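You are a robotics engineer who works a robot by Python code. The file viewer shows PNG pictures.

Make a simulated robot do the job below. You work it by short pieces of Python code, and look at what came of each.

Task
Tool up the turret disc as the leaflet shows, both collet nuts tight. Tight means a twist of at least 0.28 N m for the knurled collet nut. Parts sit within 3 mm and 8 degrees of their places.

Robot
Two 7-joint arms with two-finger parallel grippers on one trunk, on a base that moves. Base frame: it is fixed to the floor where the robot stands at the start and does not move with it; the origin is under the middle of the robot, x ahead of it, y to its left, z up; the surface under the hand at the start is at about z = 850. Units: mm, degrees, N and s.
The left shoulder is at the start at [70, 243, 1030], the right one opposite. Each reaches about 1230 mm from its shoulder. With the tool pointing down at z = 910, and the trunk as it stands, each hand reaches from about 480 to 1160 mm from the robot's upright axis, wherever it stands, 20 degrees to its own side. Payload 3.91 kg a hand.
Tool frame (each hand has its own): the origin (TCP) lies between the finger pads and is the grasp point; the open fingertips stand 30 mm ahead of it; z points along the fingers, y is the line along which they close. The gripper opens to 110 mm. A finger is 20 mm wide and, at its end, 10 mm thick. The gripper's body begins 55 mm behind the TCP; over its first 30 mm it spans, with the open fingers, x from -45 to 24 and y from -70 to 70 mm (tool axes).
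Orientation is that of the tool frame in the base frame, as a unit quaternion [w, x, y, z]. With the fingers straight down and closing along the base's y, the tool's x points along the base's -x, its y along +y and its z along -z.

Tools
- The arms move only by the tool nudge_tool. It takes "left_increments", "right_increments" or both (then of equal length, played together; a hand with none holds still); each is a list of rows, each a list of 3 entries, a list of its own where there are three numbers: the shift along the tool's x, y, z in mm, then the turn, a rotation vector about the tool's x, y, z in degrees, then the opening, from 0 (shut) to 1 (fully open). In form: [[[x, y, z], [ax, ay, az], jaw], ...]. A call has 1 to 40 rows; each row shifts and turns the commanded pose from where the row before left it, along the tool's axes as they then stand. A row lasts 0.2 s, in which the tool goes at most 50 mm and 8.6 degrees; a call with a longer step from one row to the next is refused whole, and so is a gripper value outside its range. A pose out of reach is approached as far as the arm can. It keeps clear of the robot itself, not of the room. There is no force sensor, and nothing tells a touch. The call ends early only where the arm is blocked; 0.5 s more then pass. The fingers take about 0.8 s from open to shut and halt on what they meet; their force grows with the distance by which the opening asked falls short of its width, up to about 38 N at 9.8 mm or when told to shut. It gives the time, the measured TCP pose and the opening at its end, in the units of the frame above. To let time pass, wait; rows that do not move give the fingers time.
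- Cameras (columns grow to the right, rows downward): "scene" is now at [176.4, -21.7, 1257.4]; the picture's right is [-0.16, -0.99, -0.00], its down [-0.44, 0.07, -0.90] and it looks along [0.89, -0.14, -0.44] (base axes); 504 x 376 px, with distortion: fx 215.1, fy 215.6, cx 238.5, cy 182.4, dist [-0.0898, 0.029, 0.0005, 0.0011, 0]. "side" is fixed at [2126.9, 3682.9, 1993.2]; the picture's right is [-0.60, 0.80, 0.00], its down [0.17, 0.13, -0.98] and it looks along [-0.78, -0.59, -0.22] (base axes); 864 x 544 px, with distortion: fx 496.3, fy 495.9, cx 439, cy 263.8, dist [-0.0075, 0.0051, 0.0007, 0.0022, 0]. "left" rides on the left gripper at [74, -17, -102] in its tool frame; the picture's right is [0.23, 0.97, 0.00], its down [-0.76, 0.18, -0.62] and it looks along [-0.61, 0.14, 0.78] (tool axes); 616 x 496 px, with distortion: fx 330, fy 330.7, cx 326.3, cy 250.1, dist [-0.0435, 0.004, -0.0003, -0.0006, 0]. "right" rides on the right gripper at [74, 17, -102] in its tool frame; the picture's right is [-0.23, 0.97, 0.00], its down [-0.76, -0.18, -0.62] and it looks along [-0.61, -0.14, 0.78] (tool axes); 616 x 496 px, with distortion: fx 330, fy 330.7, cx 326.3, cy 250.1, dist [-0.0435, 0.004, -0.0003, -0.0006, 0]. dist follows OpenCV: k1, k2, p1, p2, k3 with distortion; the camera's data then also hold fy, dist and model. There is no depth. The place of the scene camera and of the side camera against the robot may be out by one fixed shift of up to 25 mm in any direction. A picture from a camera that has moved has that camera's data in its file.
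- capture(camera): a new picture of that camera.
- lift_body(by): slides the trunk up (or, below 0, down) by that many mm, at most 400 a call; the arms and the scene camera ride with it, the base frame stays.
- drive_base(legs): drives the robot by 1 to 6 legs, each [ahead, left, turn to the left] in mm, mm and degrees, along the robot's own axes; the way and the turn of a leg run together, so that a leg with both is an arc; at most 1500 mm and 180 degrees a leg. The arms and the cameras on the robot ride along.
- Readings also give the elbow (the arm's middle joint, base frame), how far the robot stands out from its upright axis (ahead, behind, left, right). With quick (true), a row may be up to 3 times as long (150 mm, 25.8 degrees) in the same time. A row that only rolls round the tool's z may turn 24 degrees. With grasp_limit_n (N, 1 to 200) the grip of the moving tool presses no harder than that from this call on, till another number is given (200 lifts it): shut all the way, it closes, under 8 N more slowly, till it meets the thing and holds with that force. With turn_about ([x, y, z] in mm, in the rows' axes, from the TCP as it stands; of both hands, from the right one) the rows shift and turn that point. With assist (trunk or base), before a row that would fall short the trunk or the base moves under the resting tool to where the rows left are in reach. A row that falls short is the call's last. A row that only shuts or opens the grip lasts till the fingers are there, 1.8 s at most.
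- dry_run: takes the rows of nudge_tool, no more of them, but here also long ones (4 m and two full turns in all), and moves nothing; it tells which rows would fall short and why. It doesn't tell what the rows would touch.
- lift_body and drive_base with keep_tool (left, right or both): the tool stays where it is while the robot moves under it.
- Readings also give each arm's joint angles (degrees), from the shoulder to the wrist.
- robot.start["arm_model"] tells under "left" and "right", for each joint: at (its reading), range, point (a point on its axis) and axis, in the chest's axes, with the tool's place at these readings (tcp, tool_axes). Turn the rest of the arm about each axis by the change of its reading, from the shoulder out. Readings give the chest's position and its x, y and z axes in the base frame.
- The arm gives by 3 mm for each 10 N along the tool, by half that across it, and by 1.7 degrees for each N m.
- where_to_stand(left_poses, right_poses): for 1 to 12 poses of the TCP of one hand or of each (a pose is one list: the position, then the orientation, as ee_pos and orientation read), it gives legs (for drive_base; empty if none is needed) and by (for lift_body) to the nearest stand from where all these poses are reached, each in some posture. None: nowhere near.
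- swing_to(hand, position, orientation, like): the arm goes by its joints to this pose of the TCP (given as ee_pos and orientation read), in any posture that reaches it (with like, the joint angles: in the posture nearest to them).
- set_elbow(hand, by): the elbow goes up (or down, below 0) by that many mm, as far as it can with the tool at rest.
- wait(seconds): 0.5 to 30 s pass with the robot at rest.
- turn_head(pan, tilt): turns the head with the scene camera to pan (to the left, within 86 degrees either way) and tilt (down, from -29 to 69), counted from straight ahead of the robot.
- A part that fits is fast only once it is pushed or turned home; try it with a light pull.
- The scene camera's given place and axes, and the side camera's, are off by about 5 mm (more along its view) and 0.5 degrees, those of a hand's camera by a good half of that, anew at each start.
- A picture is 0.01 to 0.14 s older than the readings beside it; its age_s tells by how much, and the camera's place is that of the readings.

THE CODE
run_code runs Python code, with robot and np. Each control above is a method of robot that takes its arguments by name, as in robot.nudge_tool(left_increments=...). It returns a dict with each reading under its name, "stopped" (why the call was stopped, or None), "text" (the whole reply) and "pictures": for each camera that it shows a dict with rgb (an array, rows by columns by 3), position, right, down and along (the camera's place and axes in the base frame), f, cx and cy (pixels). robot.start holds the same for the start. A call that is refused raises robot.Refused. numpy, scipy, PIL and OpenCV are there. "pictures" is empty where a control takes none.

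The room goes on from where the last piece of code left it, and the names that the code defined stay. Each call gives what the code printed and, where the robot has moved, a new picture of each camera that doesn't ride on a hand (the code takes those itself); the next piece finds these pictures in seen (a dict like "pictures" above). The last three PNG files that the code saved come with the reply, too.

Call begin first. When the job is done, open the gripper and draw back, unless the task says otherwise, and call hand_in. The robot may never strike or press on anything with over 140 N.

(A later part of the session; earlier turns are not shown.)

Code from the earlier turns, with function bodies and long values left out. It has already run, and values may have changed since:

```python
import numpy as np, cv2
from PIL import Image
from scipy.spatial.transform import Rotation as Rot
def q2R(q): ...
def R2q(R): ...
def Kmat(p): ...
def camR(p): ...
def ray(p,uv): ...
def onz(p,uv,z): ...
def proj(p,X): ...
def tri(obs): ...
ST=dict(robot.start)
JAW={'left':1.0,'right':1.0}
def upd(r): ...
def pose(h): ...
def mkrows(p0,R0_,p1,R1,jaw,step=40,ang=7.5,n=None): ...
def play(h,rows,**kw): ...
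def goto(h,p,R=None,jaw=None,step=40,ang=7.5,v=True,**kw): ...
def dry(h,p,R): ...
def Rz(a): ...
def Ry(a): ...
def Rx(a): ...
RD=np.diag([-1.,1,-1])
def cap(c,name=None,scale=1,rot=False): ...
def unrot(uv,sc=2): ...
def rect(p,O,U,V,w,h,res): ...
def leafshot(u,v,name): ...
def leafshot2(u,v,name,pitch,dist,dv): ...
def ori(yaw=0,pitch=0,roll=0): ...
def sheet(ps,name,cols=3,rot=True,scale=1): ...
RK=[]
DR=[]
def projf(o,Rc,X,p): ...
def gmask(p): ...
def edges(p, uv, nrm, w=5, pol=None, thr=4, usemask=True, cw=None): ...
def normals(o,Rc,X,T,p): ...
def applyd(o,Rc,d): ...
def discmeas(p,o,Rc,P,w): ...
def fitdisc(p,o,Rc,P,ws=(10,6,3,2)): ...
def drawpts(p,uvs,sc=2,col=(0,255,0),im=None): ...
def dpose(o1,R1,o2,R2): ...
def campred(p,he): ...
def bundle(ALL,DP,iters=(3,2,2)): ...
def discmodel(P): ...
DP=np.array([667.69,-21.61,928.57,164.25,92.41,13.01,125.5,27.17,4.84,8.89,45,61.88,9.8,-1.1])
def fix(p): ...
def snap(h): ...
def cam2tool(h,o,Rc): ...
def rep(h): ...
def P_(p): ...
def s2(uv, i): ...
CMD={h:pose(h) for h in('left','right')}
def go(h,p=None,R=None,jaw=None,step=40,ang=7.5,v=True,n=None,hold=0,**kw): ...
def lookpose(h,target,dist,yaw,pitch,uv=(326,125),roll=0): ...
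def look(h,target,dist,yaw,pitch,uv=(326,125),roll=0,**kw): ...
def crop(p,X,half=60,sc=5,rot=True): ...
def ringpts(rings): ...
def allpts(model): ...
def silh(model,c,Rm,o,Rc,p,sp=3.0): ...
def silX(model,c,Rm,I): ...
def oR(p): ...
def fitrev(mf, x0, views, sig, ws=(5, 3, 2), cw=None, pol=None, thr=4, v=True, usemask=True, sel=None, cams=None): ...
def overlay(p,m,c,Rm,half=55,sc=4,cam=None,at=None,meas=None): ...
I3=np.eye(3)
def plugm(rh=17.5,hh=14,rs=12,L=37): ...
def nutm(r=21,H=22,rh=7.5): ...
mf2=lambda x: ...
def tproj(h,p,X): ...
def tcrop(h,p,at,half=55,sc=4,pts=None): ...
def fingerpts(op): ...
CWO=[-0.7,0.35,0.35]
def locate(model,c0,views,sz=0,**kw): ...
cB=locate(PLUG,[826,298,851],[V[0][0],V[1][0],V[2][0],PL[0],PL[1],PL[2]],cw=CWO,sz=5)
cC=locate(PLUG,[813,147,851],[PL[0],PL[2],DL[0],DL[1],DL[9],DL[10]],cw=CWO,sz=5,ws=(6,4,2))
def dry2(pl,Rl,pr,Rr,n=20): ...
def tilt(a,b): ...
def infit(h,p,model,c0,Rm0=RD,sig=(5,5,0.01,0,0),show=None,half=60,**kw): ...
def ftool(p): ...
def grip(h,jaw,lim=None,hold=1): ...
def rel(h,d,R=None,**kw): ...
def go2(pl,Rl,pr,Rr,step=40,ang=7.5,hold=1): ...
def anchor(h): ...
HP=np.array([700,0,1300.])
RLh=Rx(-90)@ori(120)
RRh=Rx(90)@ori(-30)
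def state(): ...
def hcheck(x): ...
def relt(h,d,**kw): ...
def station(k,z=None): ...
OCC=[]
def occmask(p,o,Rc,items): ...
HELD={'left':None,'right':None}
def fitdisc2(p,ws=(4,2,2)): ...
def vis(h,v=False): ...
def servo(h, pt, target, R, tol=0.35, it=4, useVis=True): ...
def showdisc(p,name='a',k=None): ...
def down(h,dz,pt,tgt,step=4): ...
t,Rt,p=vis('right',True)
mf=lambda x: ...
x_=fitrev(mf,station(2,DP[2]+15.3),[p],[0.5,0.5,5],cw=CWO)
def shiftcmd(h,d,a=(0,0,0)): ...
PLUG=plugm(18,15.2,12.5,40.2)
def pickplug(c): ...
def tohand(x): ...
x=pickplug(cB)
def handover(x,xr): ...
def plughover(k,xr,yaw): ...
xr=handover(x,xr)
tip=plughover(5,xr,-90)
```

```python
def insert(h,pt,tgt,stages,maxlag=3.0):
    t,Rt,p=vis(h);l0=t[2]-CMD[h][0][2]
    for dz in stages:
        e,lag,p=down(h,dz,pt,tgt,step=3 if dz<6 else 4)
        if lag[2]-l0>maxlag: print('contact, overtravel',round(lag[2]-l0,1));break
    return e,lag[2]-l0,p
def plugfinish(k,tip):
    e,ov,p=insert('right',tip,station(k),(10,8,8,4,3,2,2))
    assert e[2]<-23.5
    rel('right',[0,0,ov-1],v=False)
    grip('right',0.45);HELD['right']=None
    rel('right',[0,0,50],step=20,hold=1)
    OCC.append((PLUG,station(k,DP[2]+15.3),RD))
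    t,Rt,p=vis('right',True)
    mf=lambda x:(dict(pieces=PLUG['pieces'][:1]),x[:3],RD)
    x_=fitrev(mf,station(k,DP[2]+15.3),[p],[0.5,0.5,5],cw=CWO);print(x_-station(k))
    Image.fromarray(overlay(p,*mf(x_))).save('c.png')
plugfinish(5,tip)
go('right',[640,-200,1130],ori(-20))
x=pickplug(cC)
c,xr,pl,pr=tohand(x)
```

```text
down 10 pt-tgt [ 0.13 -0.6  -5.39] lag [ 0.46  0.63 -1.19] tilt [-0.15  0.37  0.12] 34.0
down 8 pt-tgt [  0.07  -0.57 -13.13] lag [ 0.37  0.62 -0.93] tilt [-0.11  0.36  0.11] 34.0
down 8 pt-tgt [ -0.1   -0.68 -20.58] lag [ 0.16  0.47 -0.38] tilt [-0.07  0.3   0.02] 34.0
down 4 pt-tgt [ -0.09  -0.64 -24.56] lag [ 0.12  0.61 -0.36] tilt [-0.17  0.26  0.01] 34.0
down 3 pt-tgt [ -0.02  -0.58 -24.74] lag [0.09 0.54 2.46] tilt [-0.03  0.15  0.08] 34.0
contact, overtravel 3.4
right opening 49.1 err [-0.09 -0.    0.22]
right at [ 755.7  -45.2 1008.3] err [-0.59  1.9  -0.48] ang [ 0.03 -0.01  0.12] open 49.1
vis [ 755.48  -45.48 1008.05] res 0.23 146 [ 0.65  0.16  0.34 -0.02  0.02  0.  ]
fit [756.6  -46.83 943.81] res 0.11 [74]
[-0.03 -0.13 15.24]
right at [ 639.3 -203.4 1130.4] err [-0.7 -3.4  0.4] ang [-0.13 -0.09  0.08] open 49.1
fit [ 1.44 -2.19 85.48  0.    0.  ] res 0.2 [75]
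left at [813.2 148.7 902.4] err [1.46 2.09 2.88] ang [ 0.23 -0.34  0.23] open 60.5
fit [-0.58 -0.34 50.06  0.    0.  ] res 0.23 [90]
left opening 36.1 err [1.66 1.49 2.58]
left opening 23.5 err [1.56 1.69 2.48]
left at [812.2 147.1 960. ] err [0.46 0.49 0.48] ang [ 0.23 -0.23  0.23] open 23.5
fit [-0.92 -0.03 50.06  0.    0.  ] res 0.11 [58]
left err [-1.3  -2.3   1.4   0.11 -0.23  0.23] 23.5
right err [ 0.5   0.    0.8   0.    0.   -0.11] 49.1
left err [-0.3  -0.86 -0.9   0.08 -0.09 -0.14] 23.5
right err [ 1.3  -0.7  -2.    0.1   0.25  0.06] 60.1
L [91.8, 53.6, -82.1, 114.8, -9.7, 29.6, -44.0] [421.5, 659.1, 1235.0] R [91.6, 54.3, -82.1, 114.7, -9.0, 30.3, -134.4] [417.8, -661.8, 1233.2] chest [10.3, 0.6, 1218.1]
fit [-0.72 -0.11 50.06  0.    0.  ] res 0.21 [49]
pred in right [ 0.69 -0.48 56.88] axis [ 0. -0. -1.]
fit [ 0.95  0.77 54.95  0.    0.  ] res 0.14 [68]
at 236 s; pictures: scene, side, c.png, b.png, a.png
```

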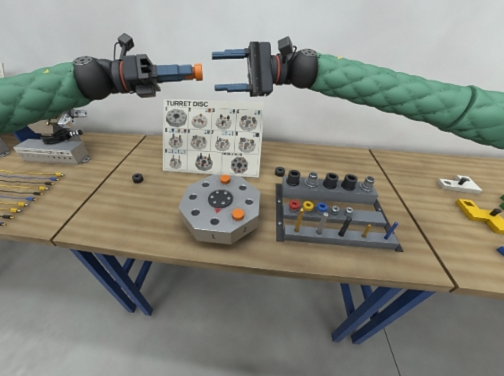

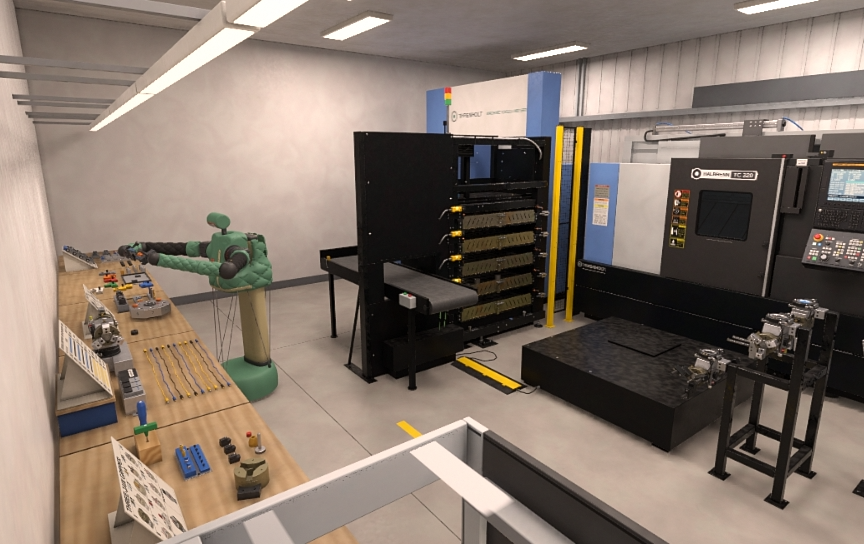

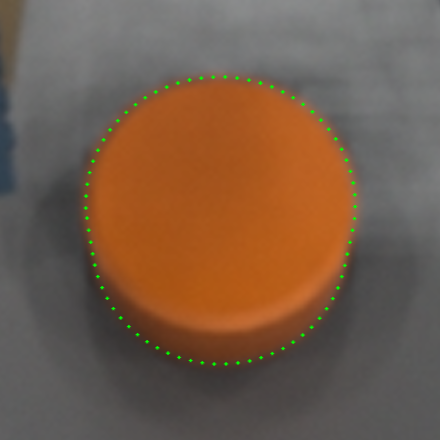

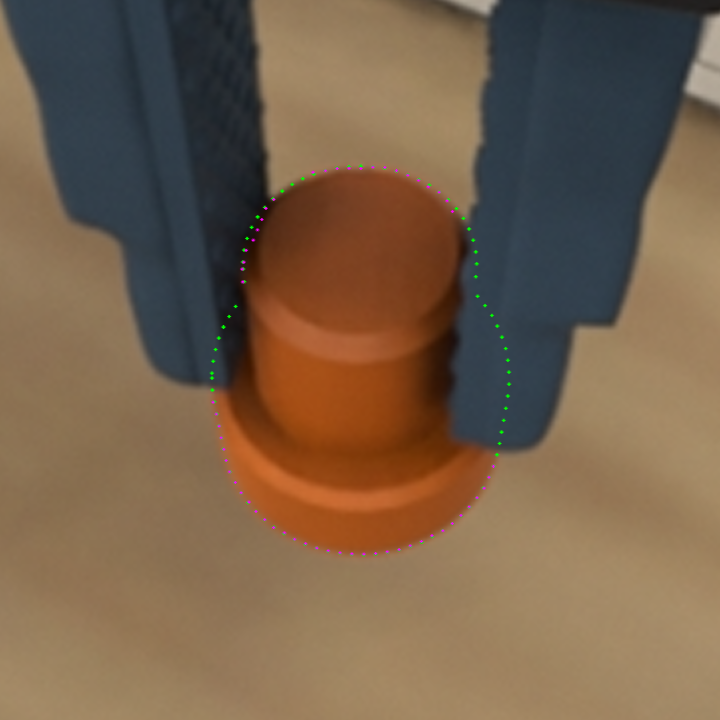

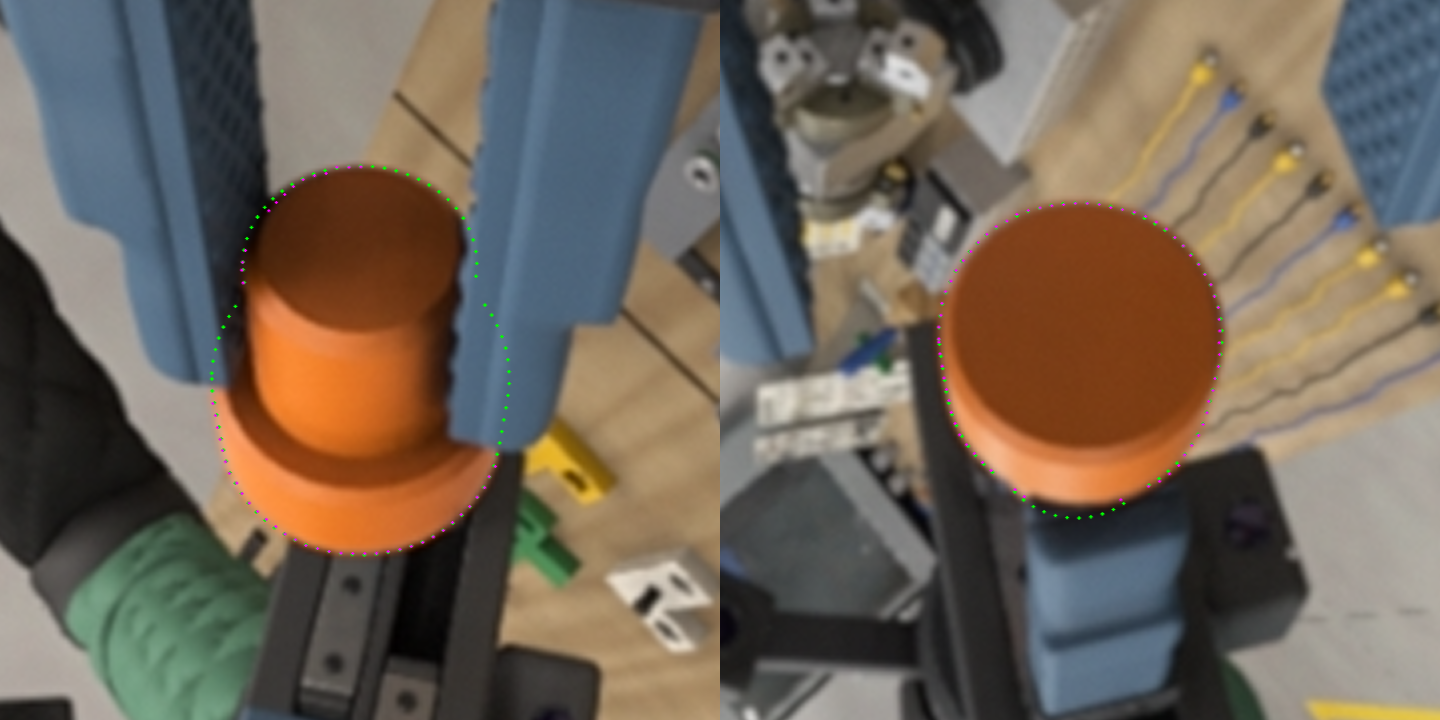

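```python
xr=handover(x,xr)
tip=plughover(8,xr,-30)
plugfinish(8,tip)
```

```text
right at [ 699.3  -17.5 1302.5] err [-0.26 -0.65  1.36] ang [0.02 0.23 0.08] open 60.1
fit [-0.74 -0.12 50.06  0.    0.  ] res 0.22 [47]
pred in right [-1.91 -3.07 16.67] axis [-0.01  0.   -1.  ]
fit [-1.72 -0.61 14.62  0.    0.  ] res 0.22 [74]
right at [ 700.2  -16.5 1298.6] err [-0.29  1.42 -1.05] ang [0.1  0.25 0.06] open 60.1
fit [-0.75 -0.11 50.06  0.    0.  ] res 0.28 [47]
pred in right [ 0.36 -0.49 16.61] axis [-0.01  0.   -1.  ]
fit [ 0.64 -0.25 15.61  0.    0.  ] res 0.24 [74]
right opening 45.8 err [-0.29 -0.48  1.05]
right opening 34.6 err [ 1.71  0.62 -0.45]
left opening 54.6 err [ 0.3  -1.36  0.2 ]
right opening 33.9 err [ 0.21  0.12 -0.55]
left at [ 700.6   98.8 1300.8] err [ 0.6  -1.26  0.8 ] ang [ 0.1  -0.16  0.15] open 54.6
fit [ 0.92  0.62 15.13  0.04  0.4 ] res 0.19 [48]
left err [-0.2   0.1   2.7   0.46 -0.46  0.11] 54.6
right err [ 0.16 -2.32  0.4   0.17  0.19 -0.02] 33.9
right at [622.4  59.8 988.8] err [-0.53  1.35 -0.1 ] ang [0.17 0.19 0.09] open 33.9
L [99.2, 54.4, -87.7, 105.5, -83.3, 97.7, -128.3] [406.3, 663.4, 1277.7] R [124.0, 11.9, -131.1, 115.6, -67.7, 49.1, -67.0] [527.0, -327.9, 1499.5] chest [11.0, 2.9, 1219.3]
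 servo err [ 2.15 -0.87 -0.19] [-0.14 -0.16 -0.07]
 servo err [-0.93  0.47 -0.01] [-0.21 -0.19 -0.03]
 servo err [-0.16  0.14  0.27] [-0.22 -0.15 -0.08]
down 10 pt-tgt [ 0.9  -0.35 -4.55] lag [-0.18 -0.26  0.64] tilt [0.42 0.34 0.12] 33.9
down 8 pt-tgt [  0.65  -0.32 -12.1 ] lag [-0.53 -0.18  1.09] tilt [0.38 0.23 0.1 ] 33.9
down 8 pt-tgt [  0.69  -0.87 -20.59] lag [-0.52 -0.94  0.6 ] tilt [0.6  0.2  0.11] 33.9
down 4 pt-tgt [  0.52  -0.57 -24.51] lag [-0.7  -0.52  0.69] tilt [0.48 0.2  0.09] 33.9
down 3 pt-tgt [  0.69  -0.62 -24.65] lag [-0.79 -0.38  3.55] tilt [ 0.28 -0.08  0.05] 33.9
contact, overtravel 3.6
right opening 48.9 err [-0.25 -0.65 -0.23]
right at [ 624.5   56.8 1009. ] err [ 0.35 -1.35  0.67] ang [0.21 0.19 0.01] open 48.9
vis [ 623.4    57.12 1009.33] res 0.16 127 [-0.33 -0.84 -0.3   0.04 -0.01 -0.01]
fit [622.65  58.82 944.04] res 0.13 [75]
[ 0.11 -0.2  15.47]
at 259 s; pictures: scene, side, b.png, a.png, c.png
```

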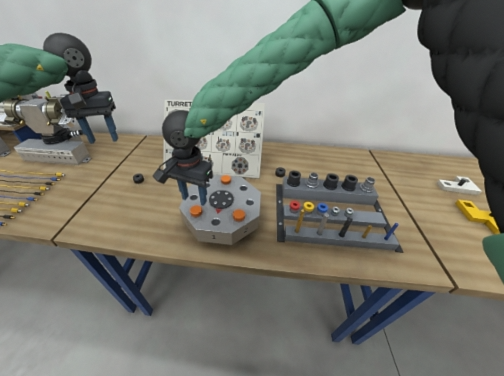

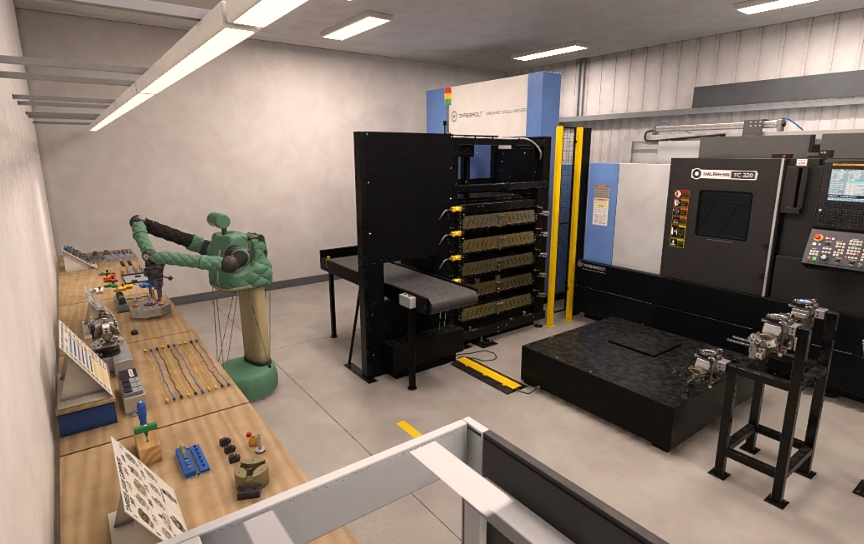

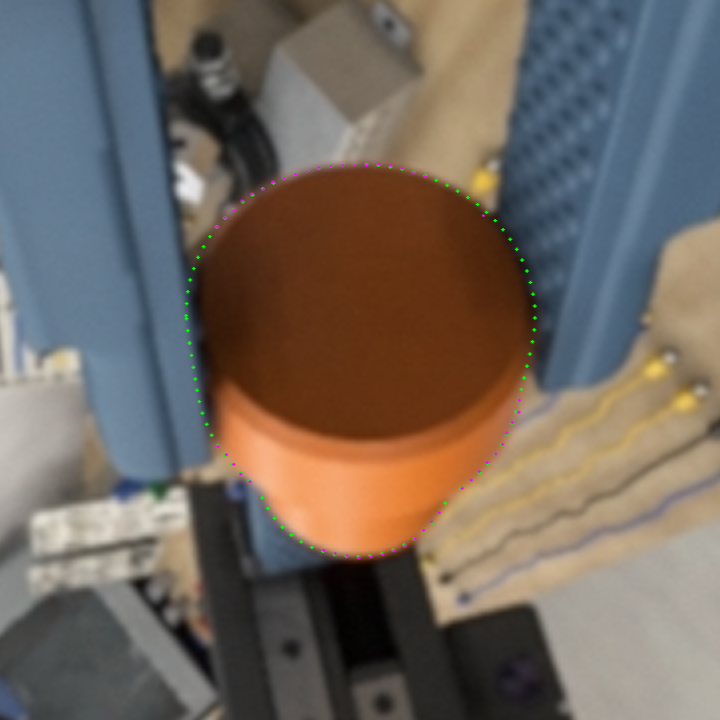

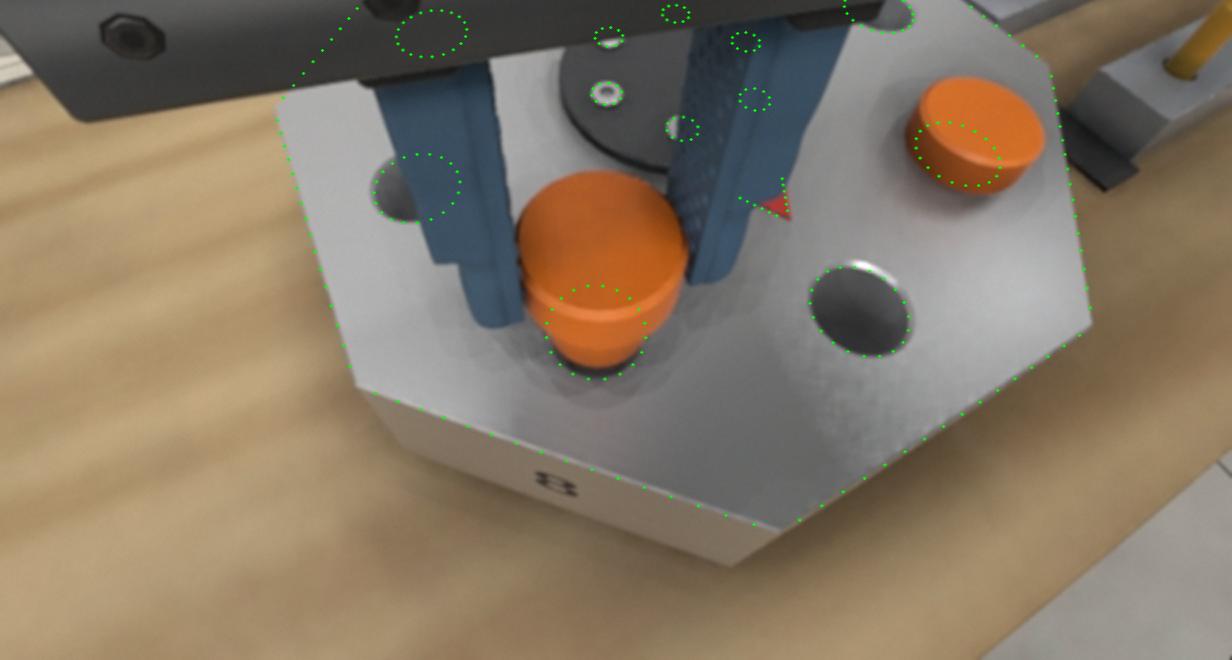

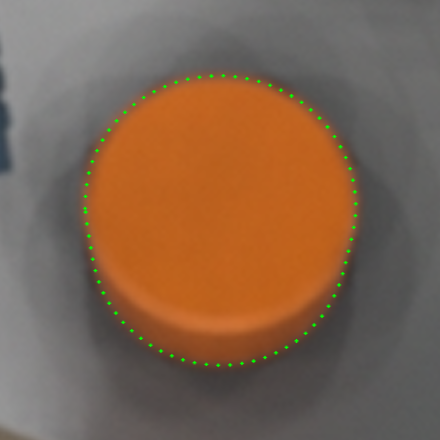

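```python
r0=dict(h2=(544,546),h3=(659,528),c1=(422,564),c2=(770,509),red=(306,831),yel=(400,813),blu=(492,795),k1=(583,780),k2=(668,763),tap=(965,914),cd=(797,962),tapb=(901,932),cdb=(767,967))
r1=dict(h1=(326,552),c1=(484,528),h2=(638,508),h3=(783,485),red=(339,878),yel=(464,853),blu=(586,830),k1=(701,808),k2=(811,783))
r2=dict(h1=(328,528),c1=(433,509),h2=(541,493),h3=(644,474),c2=(742,458),red=(309,716),yel=(401,698),blu=(491,680),k1=(579,672),k2=(663,654),cd=(786,738),tap=(954,666),tapb=(926,783),cdb=(779,821))
RP={}
for k in r2:
    X,e=tri([(P_(RK[i]),unrot(o[k])) for i,o in enumerate([r0,r1,r2]) if k in o]);RP[k]=X;print(k,X,e)
for k,u in dict(dr=(286,932),rm=(458,895),em=(622,858)).items(): RP[k+'b']=onz(P_(RK[2]),unrot(u),RP['cdb'][2]);print(k,RP[k+'b'])
go('right',[640,-150,1110],ori(-14))
W=[]
for tg,d,yaw,pit in [(RP['h1']-[0,0,20],210,-14,0),(RP['c1']-[0,0,20],210,-14,35),(RP['c1']-[0,0,20],200,-104,0),(RP['h3']-[0,0,20],220,-104,0),(RP['h3']-[0,0,20],220,-14,35),(RP['yel']-[0,0,10],220,-104,0)]:
    print(lookpose('right',tg,d,yaw,pit)[0])
```

```text
h1 [ 747.57 -298.7   941.52] [array([-0.1,  0. ]), array([ 0.1, -0. ])]
c1 [ 728.13 -362.85  943.14] [array([-0.1, -0.1]), array([ 0.7, -0.1]), array([-0.5,  0.1])]
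h2 [ 709.06 -428.94  941.68] [array([-0.2, -0.4]), array([0.4, 0.5]), array([-0.1,  0.1])]
h3 [ 689.39 -493.63  943.56] [array([-0.7, -0.2]), array([0.4, 0.2]), array([ 0.3, -0. ])]
c2 [ 673.17 -560.51  941.61] [array([-0.2,  0. ]), array([ 0.2, -0.1])]
red [ 634.25 -263.83  902.62] [array([-0.2,  0.1]), array([ 0.4, -0.3]), array([-0.1,  0. ])]
yel [ 621.95 -308.18  902.71] [array([-0.3,  0.2]), array([ 0.3, -0.3]), array([0., 0.])]
blu [ 609.01 -352.42  903.55] [array([-0.4, -0.2]), array([0.4, 0.2]), array([0.1, 0.1])]
k1 [ 596.91 -396.93  896.71] [array([-0. , -0.2]), array([ 0.7, -0. ]), array([-0.4,  0.2])]
k2 [ 584.36 -440.79  897.77] [array([-0.3,  0.1]), array([ 1. , -0.5]), array([-0.3,  0.3])]
cd [ 486.67 -436.29  934.41] [array([ 0.9, -0. ]), array([-0.9,  0.2])]
tap [ 469.13 -501.63  952.17] [array([-0.6, -0.1]), array([ 0.6, -0.2])]
tapb [ 468.36 -502.93  881.99] [array([-0.4, -0. ]), array([ 0.4, -0.1])]
cdb [ 487.06 -437.07  880.97] [array([ 0.4, -0. ]), array([-0.4,  0.1])]
dr [ 543.66 -237.83  880.97]
rm [ 524.92 -304.32  880.97]
em [ 506.21 -370.23  880.97]
right at [ 639.8 -151.1 1111.3] err [-0.2 -1.1  1.3] ang [0.13 0.1  0.11] open 48.9
[ 753.27 -306.72 1020.54]
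[ 677.43 -356.81 1008.54]
[ 718.74 -371.31 1012.64]
[ 682.74 -496.59 1032.09]
[ 631.17 -485.02 1015.04]
[ 615.3  -311.15 1001.24]
at 260 s; pictures: scene, side
```

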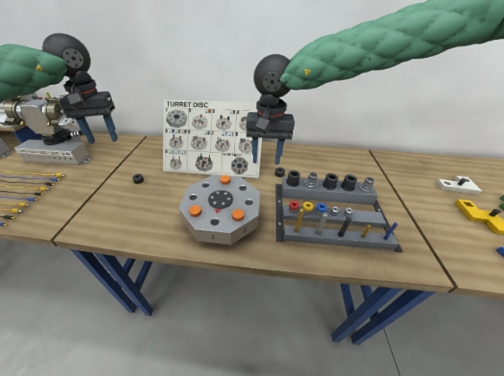

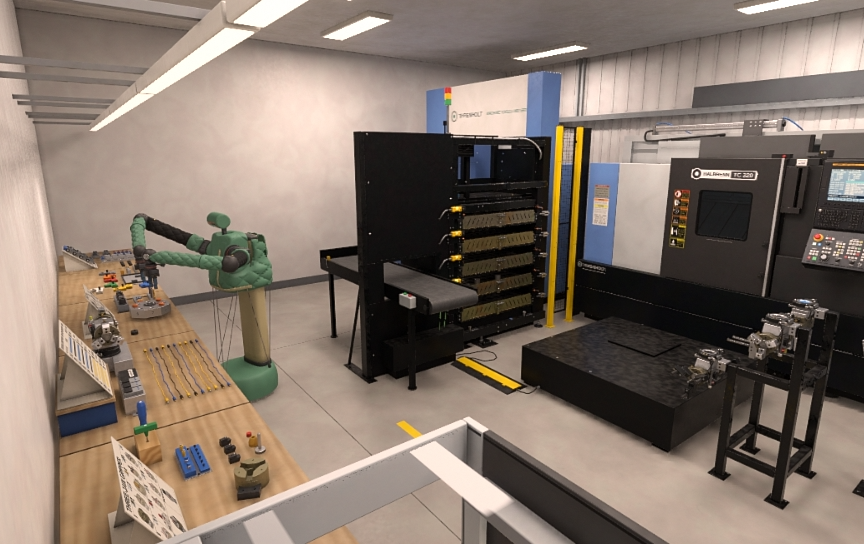

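```python
JAW['right']=0.8
for tg,d,yaw,pit in [(RP['h1']-[0,0,20],210,-14,0),(RP['c1']-[0,0,20],210,-14,35),(RP['c1']-[0,0,20],200,-104,0),(RP['h3']-[0,0,20],220,-104,0),(RP['h3']-[0,0,20],220,-14,35),(RP['blu']-[0,0,10],235,-104,0)]:
    W.append(look('right',tg,d,yaw,pit))
state()
sheet([p['rgb'][:330][::-1,::-1] for p in W],'a',cols=2,scale=1.4)
sheet([crop(W[1],RP['c1']-[0,0,20],60,6),crop(W[2],RP['c1']-[0,0,20],60,6)],'b',cols=2)
```

```text
right at [ 752.8 -308.5 1020.5] err [-0.47 -1.78 -0.04] ang [0.03 0.23 0.11] open 88.2
right at [ 679.2 -360.1 1006.7] err [ 1.77 -3.29 -1.84] ang [0.18 0.3  0.2 ] open 88.2
right at [ 718.2 -372.8 1010.3] err [-0.54 -1.49 -2.34] ang [ 0.11  0.23 -0.06] open 88.2
right at [ 683.3 -496.8 1031. ] err [ 0.56 -0.21 -1.09] ang [ 0.18  0.14 -0.06] open 88.2
right at [ 632.5 -485.8 1013.7] err [ 1.33 -0.78 -1.34] ang [0.28 0.28 0.23] open 88.2
right at [ 605.2 -352.  1015.1] err [ 0.78 -0.74 -1.25] ang [0.11 0.23 0.19] open 88.2
L [99.0, 54.5, -87.4, 105.2, -83.2, 97.9, -128.6] [411.2, 659.8, 1270.0] R [101.6, 70.4, -103.9, 126.3, -88.9, 85.1, -20.8] [280.9, -739.3, 1250.7] chest [10.5, -1.8, 1216.1]
at 277 s; pictures: scene, side, a.png, b.png
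```

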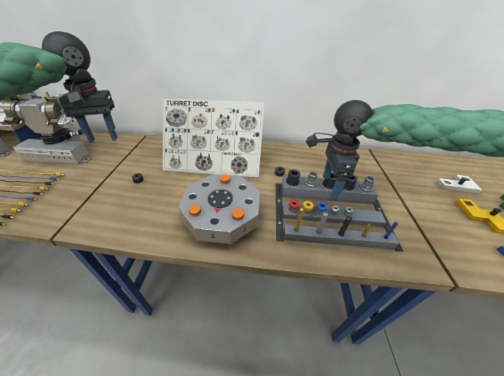

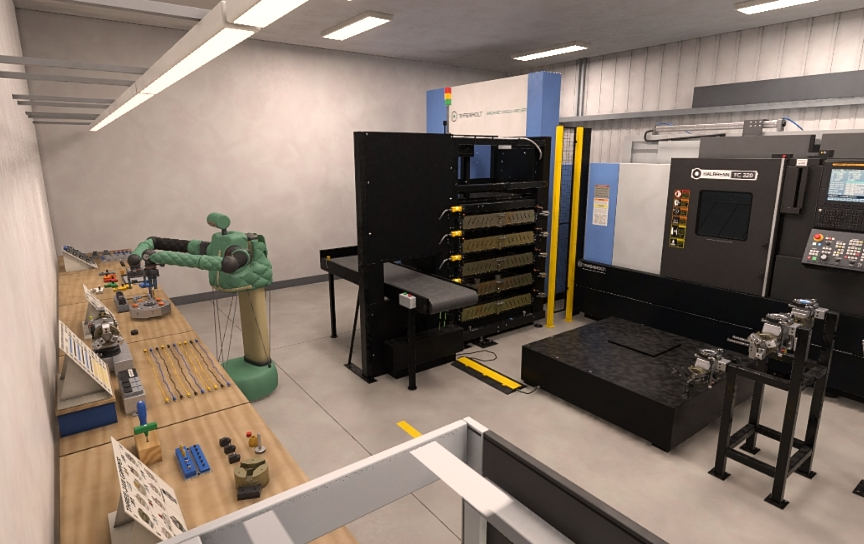

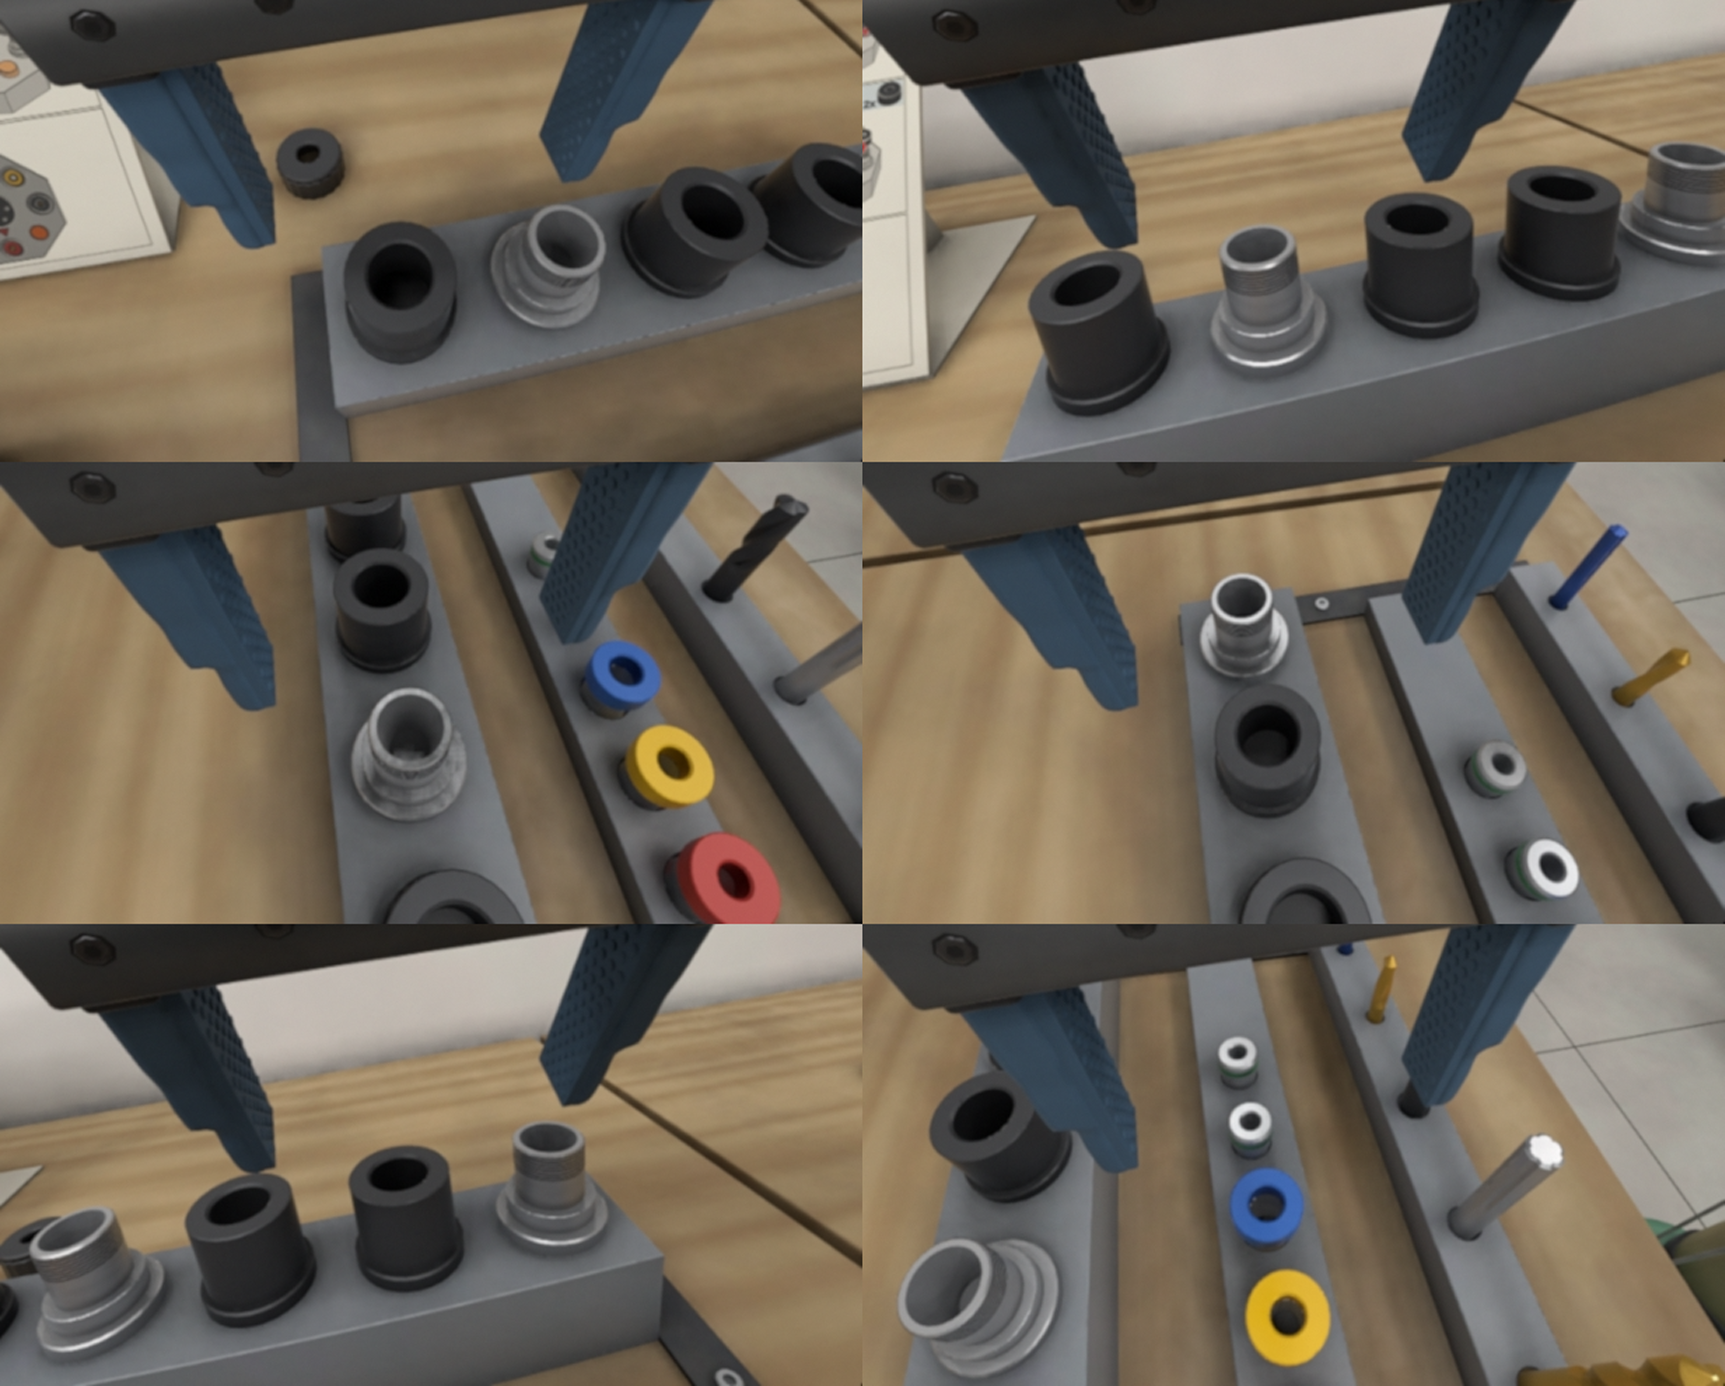

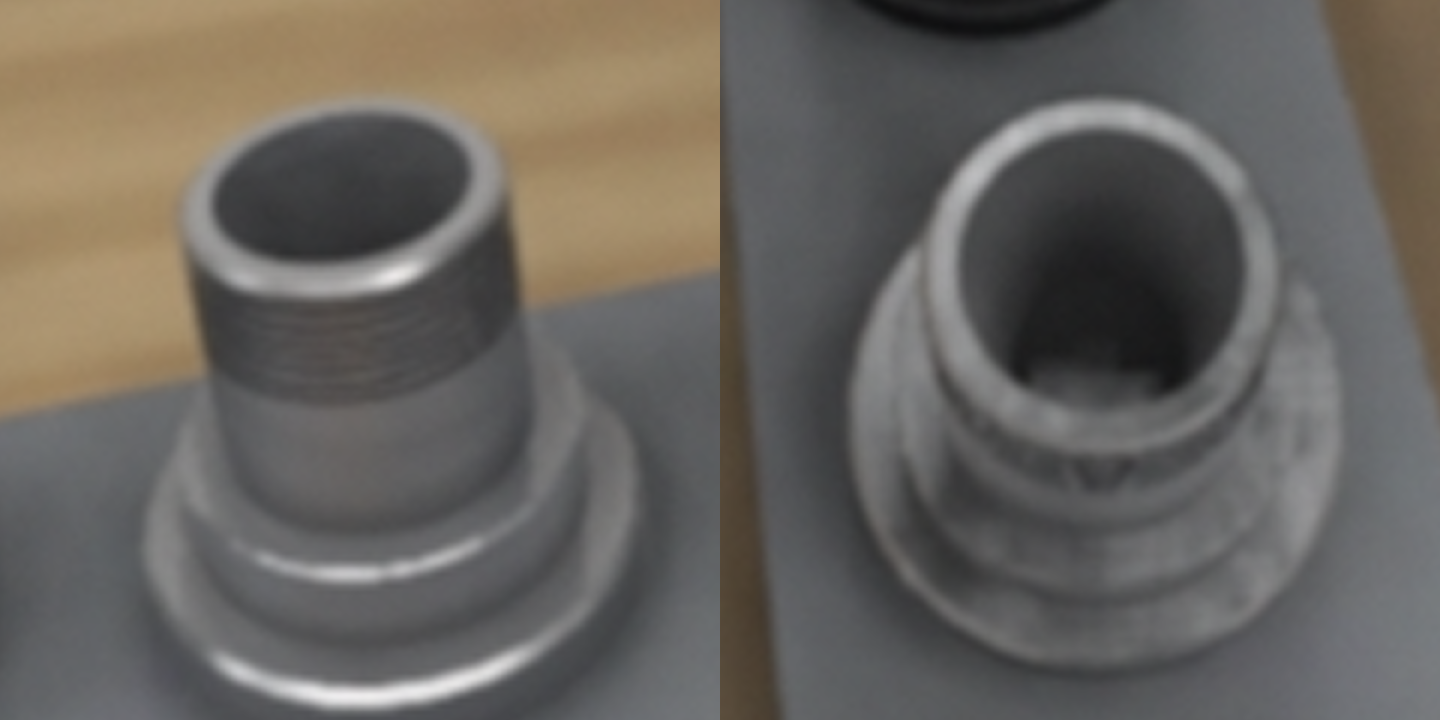

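```python
def holdm(rf=25,hf=6,rb=22,H=42,ri=13,Ls=0):
    pc=[[(rf-.7,0),(rf,.7),(rf,hf-.7),(rf-.7,hf)],[(rb,hf),(rb,H-1),(rb-1,H)]]
    if Ls: pc.append([(11,-Ls),(12.5,-Ls+1.5),(12.5,0)])
    return dict(pieces=pc,rims=[(ri,H,1)])
ims=[]
for k,vs in [('h1',[W[0],W[1],RK[1],RK[2],DR[3]]),('h2',[W[0],W[1],W[2],W[4],RK[1],RK[0]]),('h3',[W[1],W[3],W[4],RK[0],RK[2]])]:
    mf=lambda x:(holdm(*x[3:]),x[:3],I3)
    x=fitrev(mf,list(RP[k][:2])+[900,25,6,22,42,13],vs,[5,5,5,3,2,3,5,3],pol=1);RP[k+'f']=x
    ims+=[overlay(p,*mf(x),meas=m,half=65,sc=3) for p,m in list(zip(vs,fitrev.M))[:4]]
sheet(ims,'a',cols=4)
def chuckm(rf=25,hf=6,r2=20,h2=14,rn=15.5,H=42,ri=12.5,Ls=0):
    pc=[[(rf-.7,0),(rf,.7),(rf,hf-.7),(rf-.7,hf)],[(r2,hf),(r2,h2-.7),(r2-.7,h2)],[(rn,h2),(rn,H-1),(rn-1,H)]]
    if Ls: pc.append([(11,-Ls),(12.5,-Ls+1.5),(12.5,0)])
    return dict(pieces=pc,rims=[(ri,H,1)])
ims=[]
for k,vs in [('c1',[W[0],W[1],W[2],W[5],W[4],RK[1]]),('c2',[W[1],W[3],W[4],RK[0],RK[2]])]:
    mf=lambda x:(chuckm(*x[3:]),x[:3],I3)
    x=fitrev(mf,list(RP[k][:2])+[900,25,6,20,14,15.5,42,12.5],vs,[5,5,5,3,1,1,1,3,5,3],ws=(4,3,2));RP[k+'f']=x
    ims+=[overlay(p,*mf(x),meas=m,half=65,sc=3) for p,m in list(zip(vs,fitrev.M))[:4]]
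sheet(ims,'b',cols=4)
```

```text
fit [ 745.2  -297.26  899.75   24.82    8.47   22.46   42.06   12.82] res 0.38 [143, 162, 58, 49, 1]
fit [ 707.72 -428.33  900.35   24.29   11.97   22.55   42.13   12.58] res 0.39 [110, 119, 114, 124, 111, 72]
fit [ 690.   -493.86  900.37   25.08    7.09   22.37   41.69   12.43] res 0.39 [100, 110, 152, 72, 60]
fit [ 726.53 -362.91  905.55   24.44    4.8    18.19   13.58   13.08   39.45   12.27] res 0.47 [131, 124, 133, 155, 104, 100]
fit [ 671.26 -559.73  899.5    24.3    10.56   20.     14.     12.66   45.16   12.15] res 0.31 [89, 107, 106, 47, 46]
at 277 s; pictures: a.png, b.png
```

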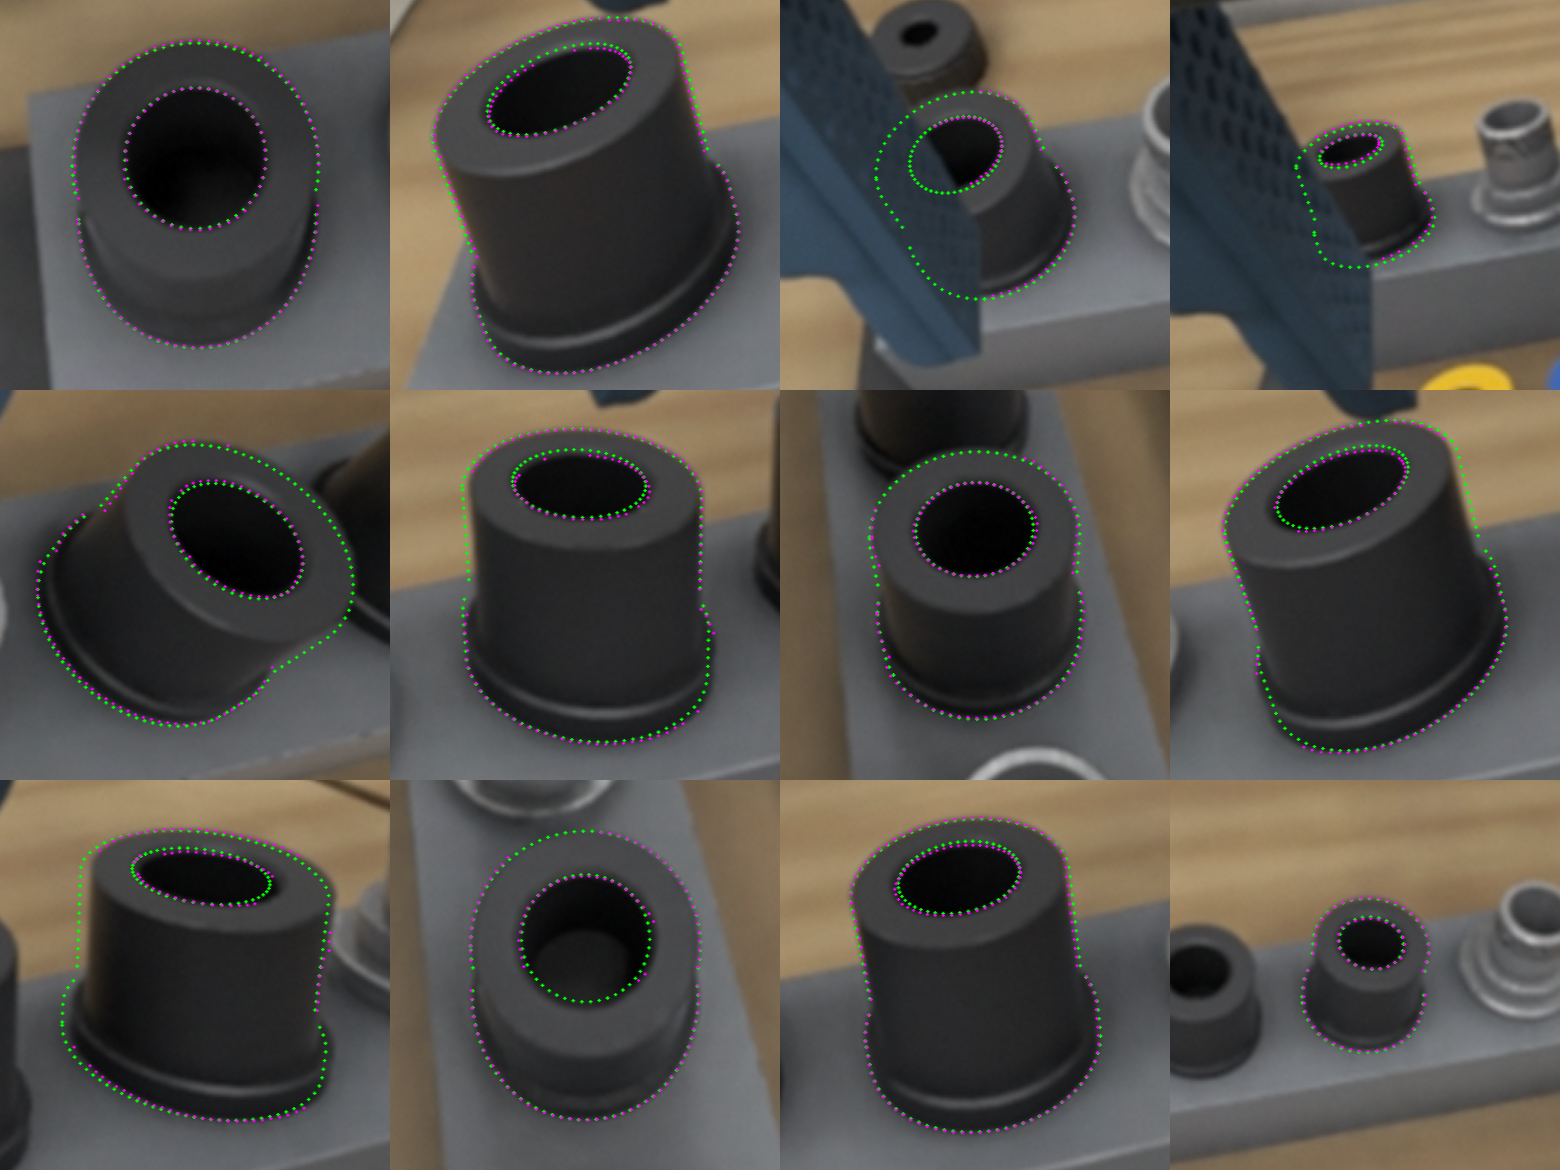

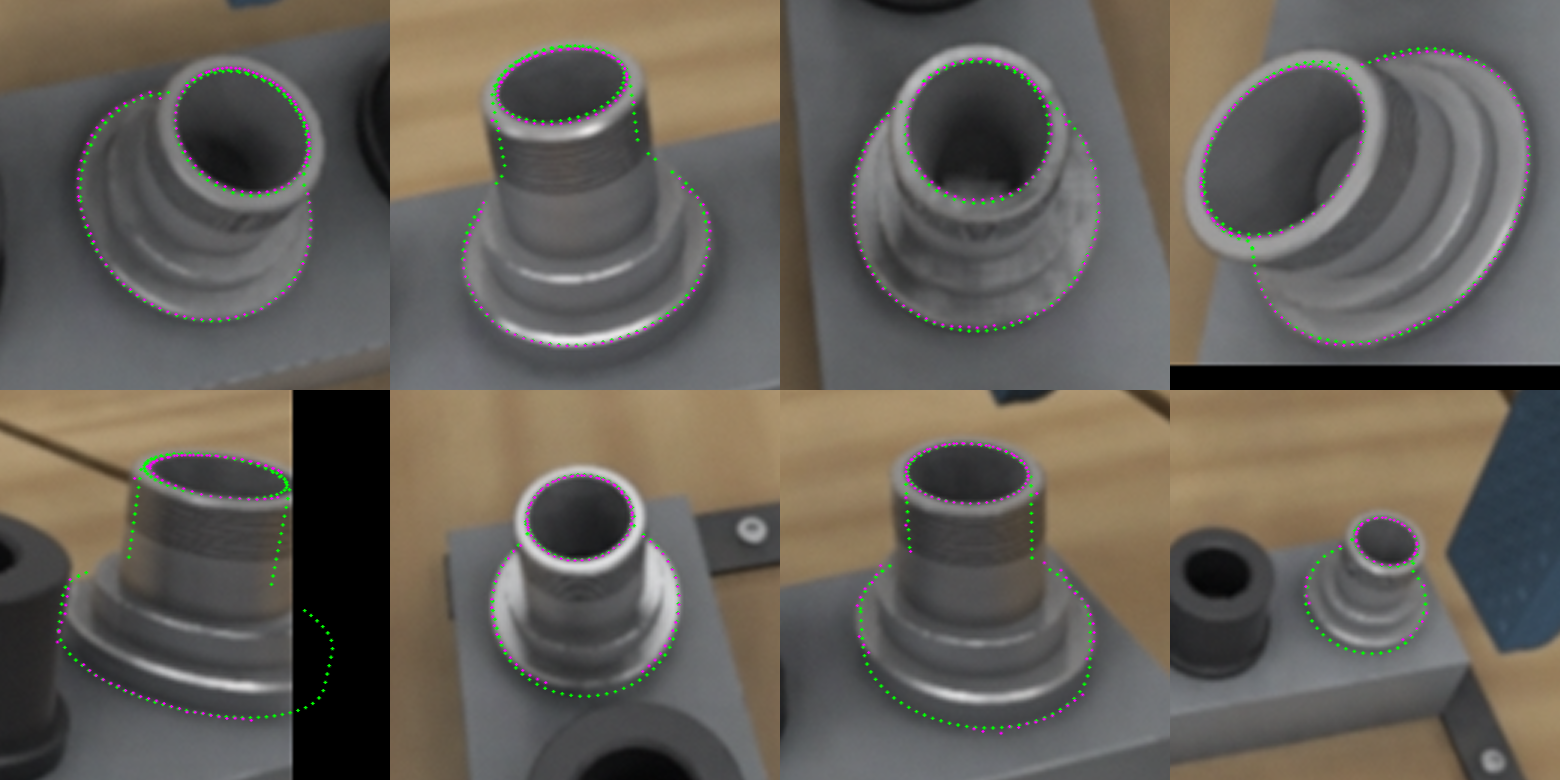

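```python
def holdm(Ls=0):
    pc=[[(24.3,0),(25,.7),(25,7.3),(24.3,8)],[(22.4,8),(22.4,41),(21.4,42)]]
    if Ls: pc.append([(11,-Ls),(12.5,-Ls+1.5),(12.5,0)])
    return dict(pieces=pc,rims=[(12.6,41.3,1)])
def chuckm(Ls=0):
    pc=[[(24.3,0),(25,.7),(25,7.3),(24.3,8)],[(20,8),(20,15.3),(19.3,16)],[(15,16),(15,44),(14,45)]]
    if Ls: pc.append([(11,-Ls),(12.5,-Ls+1.5),(12.5,0)])
    return dict(pieces=pc,rims=[(12.3,45,1)])
HOLD=holdm();CHUCK=chuckm()
shiftcmd('right',[0.3,-1.0,-0.7],[0.15,0.2,0.1])
def approach(h,model,c,zt,yaw,jaw,above=45,zsafe=1040,tol=0.8,half=75,**kw):
    # c: part origin in base; zt: wanted tool-z of the origin at the grasp
    c=np.array(c,float);R=ori(yaw)
    go(h,[c[0],c[1],max(zsafe,c[2]+zt+above)],R,jaw=jaw,v=False)
    go(h,[c[0],c[1],c[2]+zt+above],R,step=25,hold=2,v=False)
    p=snap(h);t,Rt=ftool(p)
    x=infit(h,p,model,Rt.T@(c-t),half=half,**kw);i1=infit.im
    assert np.hypot(*x[:2])<6
    relt(h,[x[0],x[1],x[2]-zt],step=12,hold=2,v=False)
    for i in range(4):
        p=snap(h);t,Rt=ftool(p)
        x=infit(h,p,model,[0,0,t[2]-c[2]],half=half,**kw)
        print('  part in base',t+Rt@x[:3],'tilt',Rot.from_matrix(Rt@R.T).as_rotvec(degrees=True))
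        if (abs(x[0])<1.5 and abs(x[1])<tol) or i==3: break
        assert np.hypot(*x[:2])<4
        relt(h,[0.8*x[0],0.8*x[1],0],hold=2,v=False)
    sheet([i1,infit.im],'a',cols=2)
    return x
cH={k:np.r_[RP[k+'f'][:2],900.2] for k in('h1','h2','h3','c1','c2')}
x=approach('right',HOLD,cH['h1'],44,-106,0.62,pol=1);state()
```

```text
fit [-0.49 -0.61 88.73  0.    0.  ] res 0.19 [150]
fit [-0.38  1.17 45.01  0.    0.  ] res 0.43 [150]
  part in base [ 744.82 -298.03  900.2 ] tilt [ 0.07 -0.05 -0.08]
fit [-0.54 -0.53 44.44  0.    0.  ] res 0.24 [165]
  part in base [ 745.32 -298.04  901.47] tilt [ 0.11 -0.05 -0.15]
L [99.0, 54.6, -87.4, 105.4, -83.2, 97.9, -128.5] [405.4, 660.5, 1276.0] R [95.6, 55.0, -105.5, 108.1, -90.7, 78.2, -21.0] [408.4, -664.5, 1240.4] chest [11.5, -0.1, 1218.4]
at 281 s; pictures: scene, side, a.png
```

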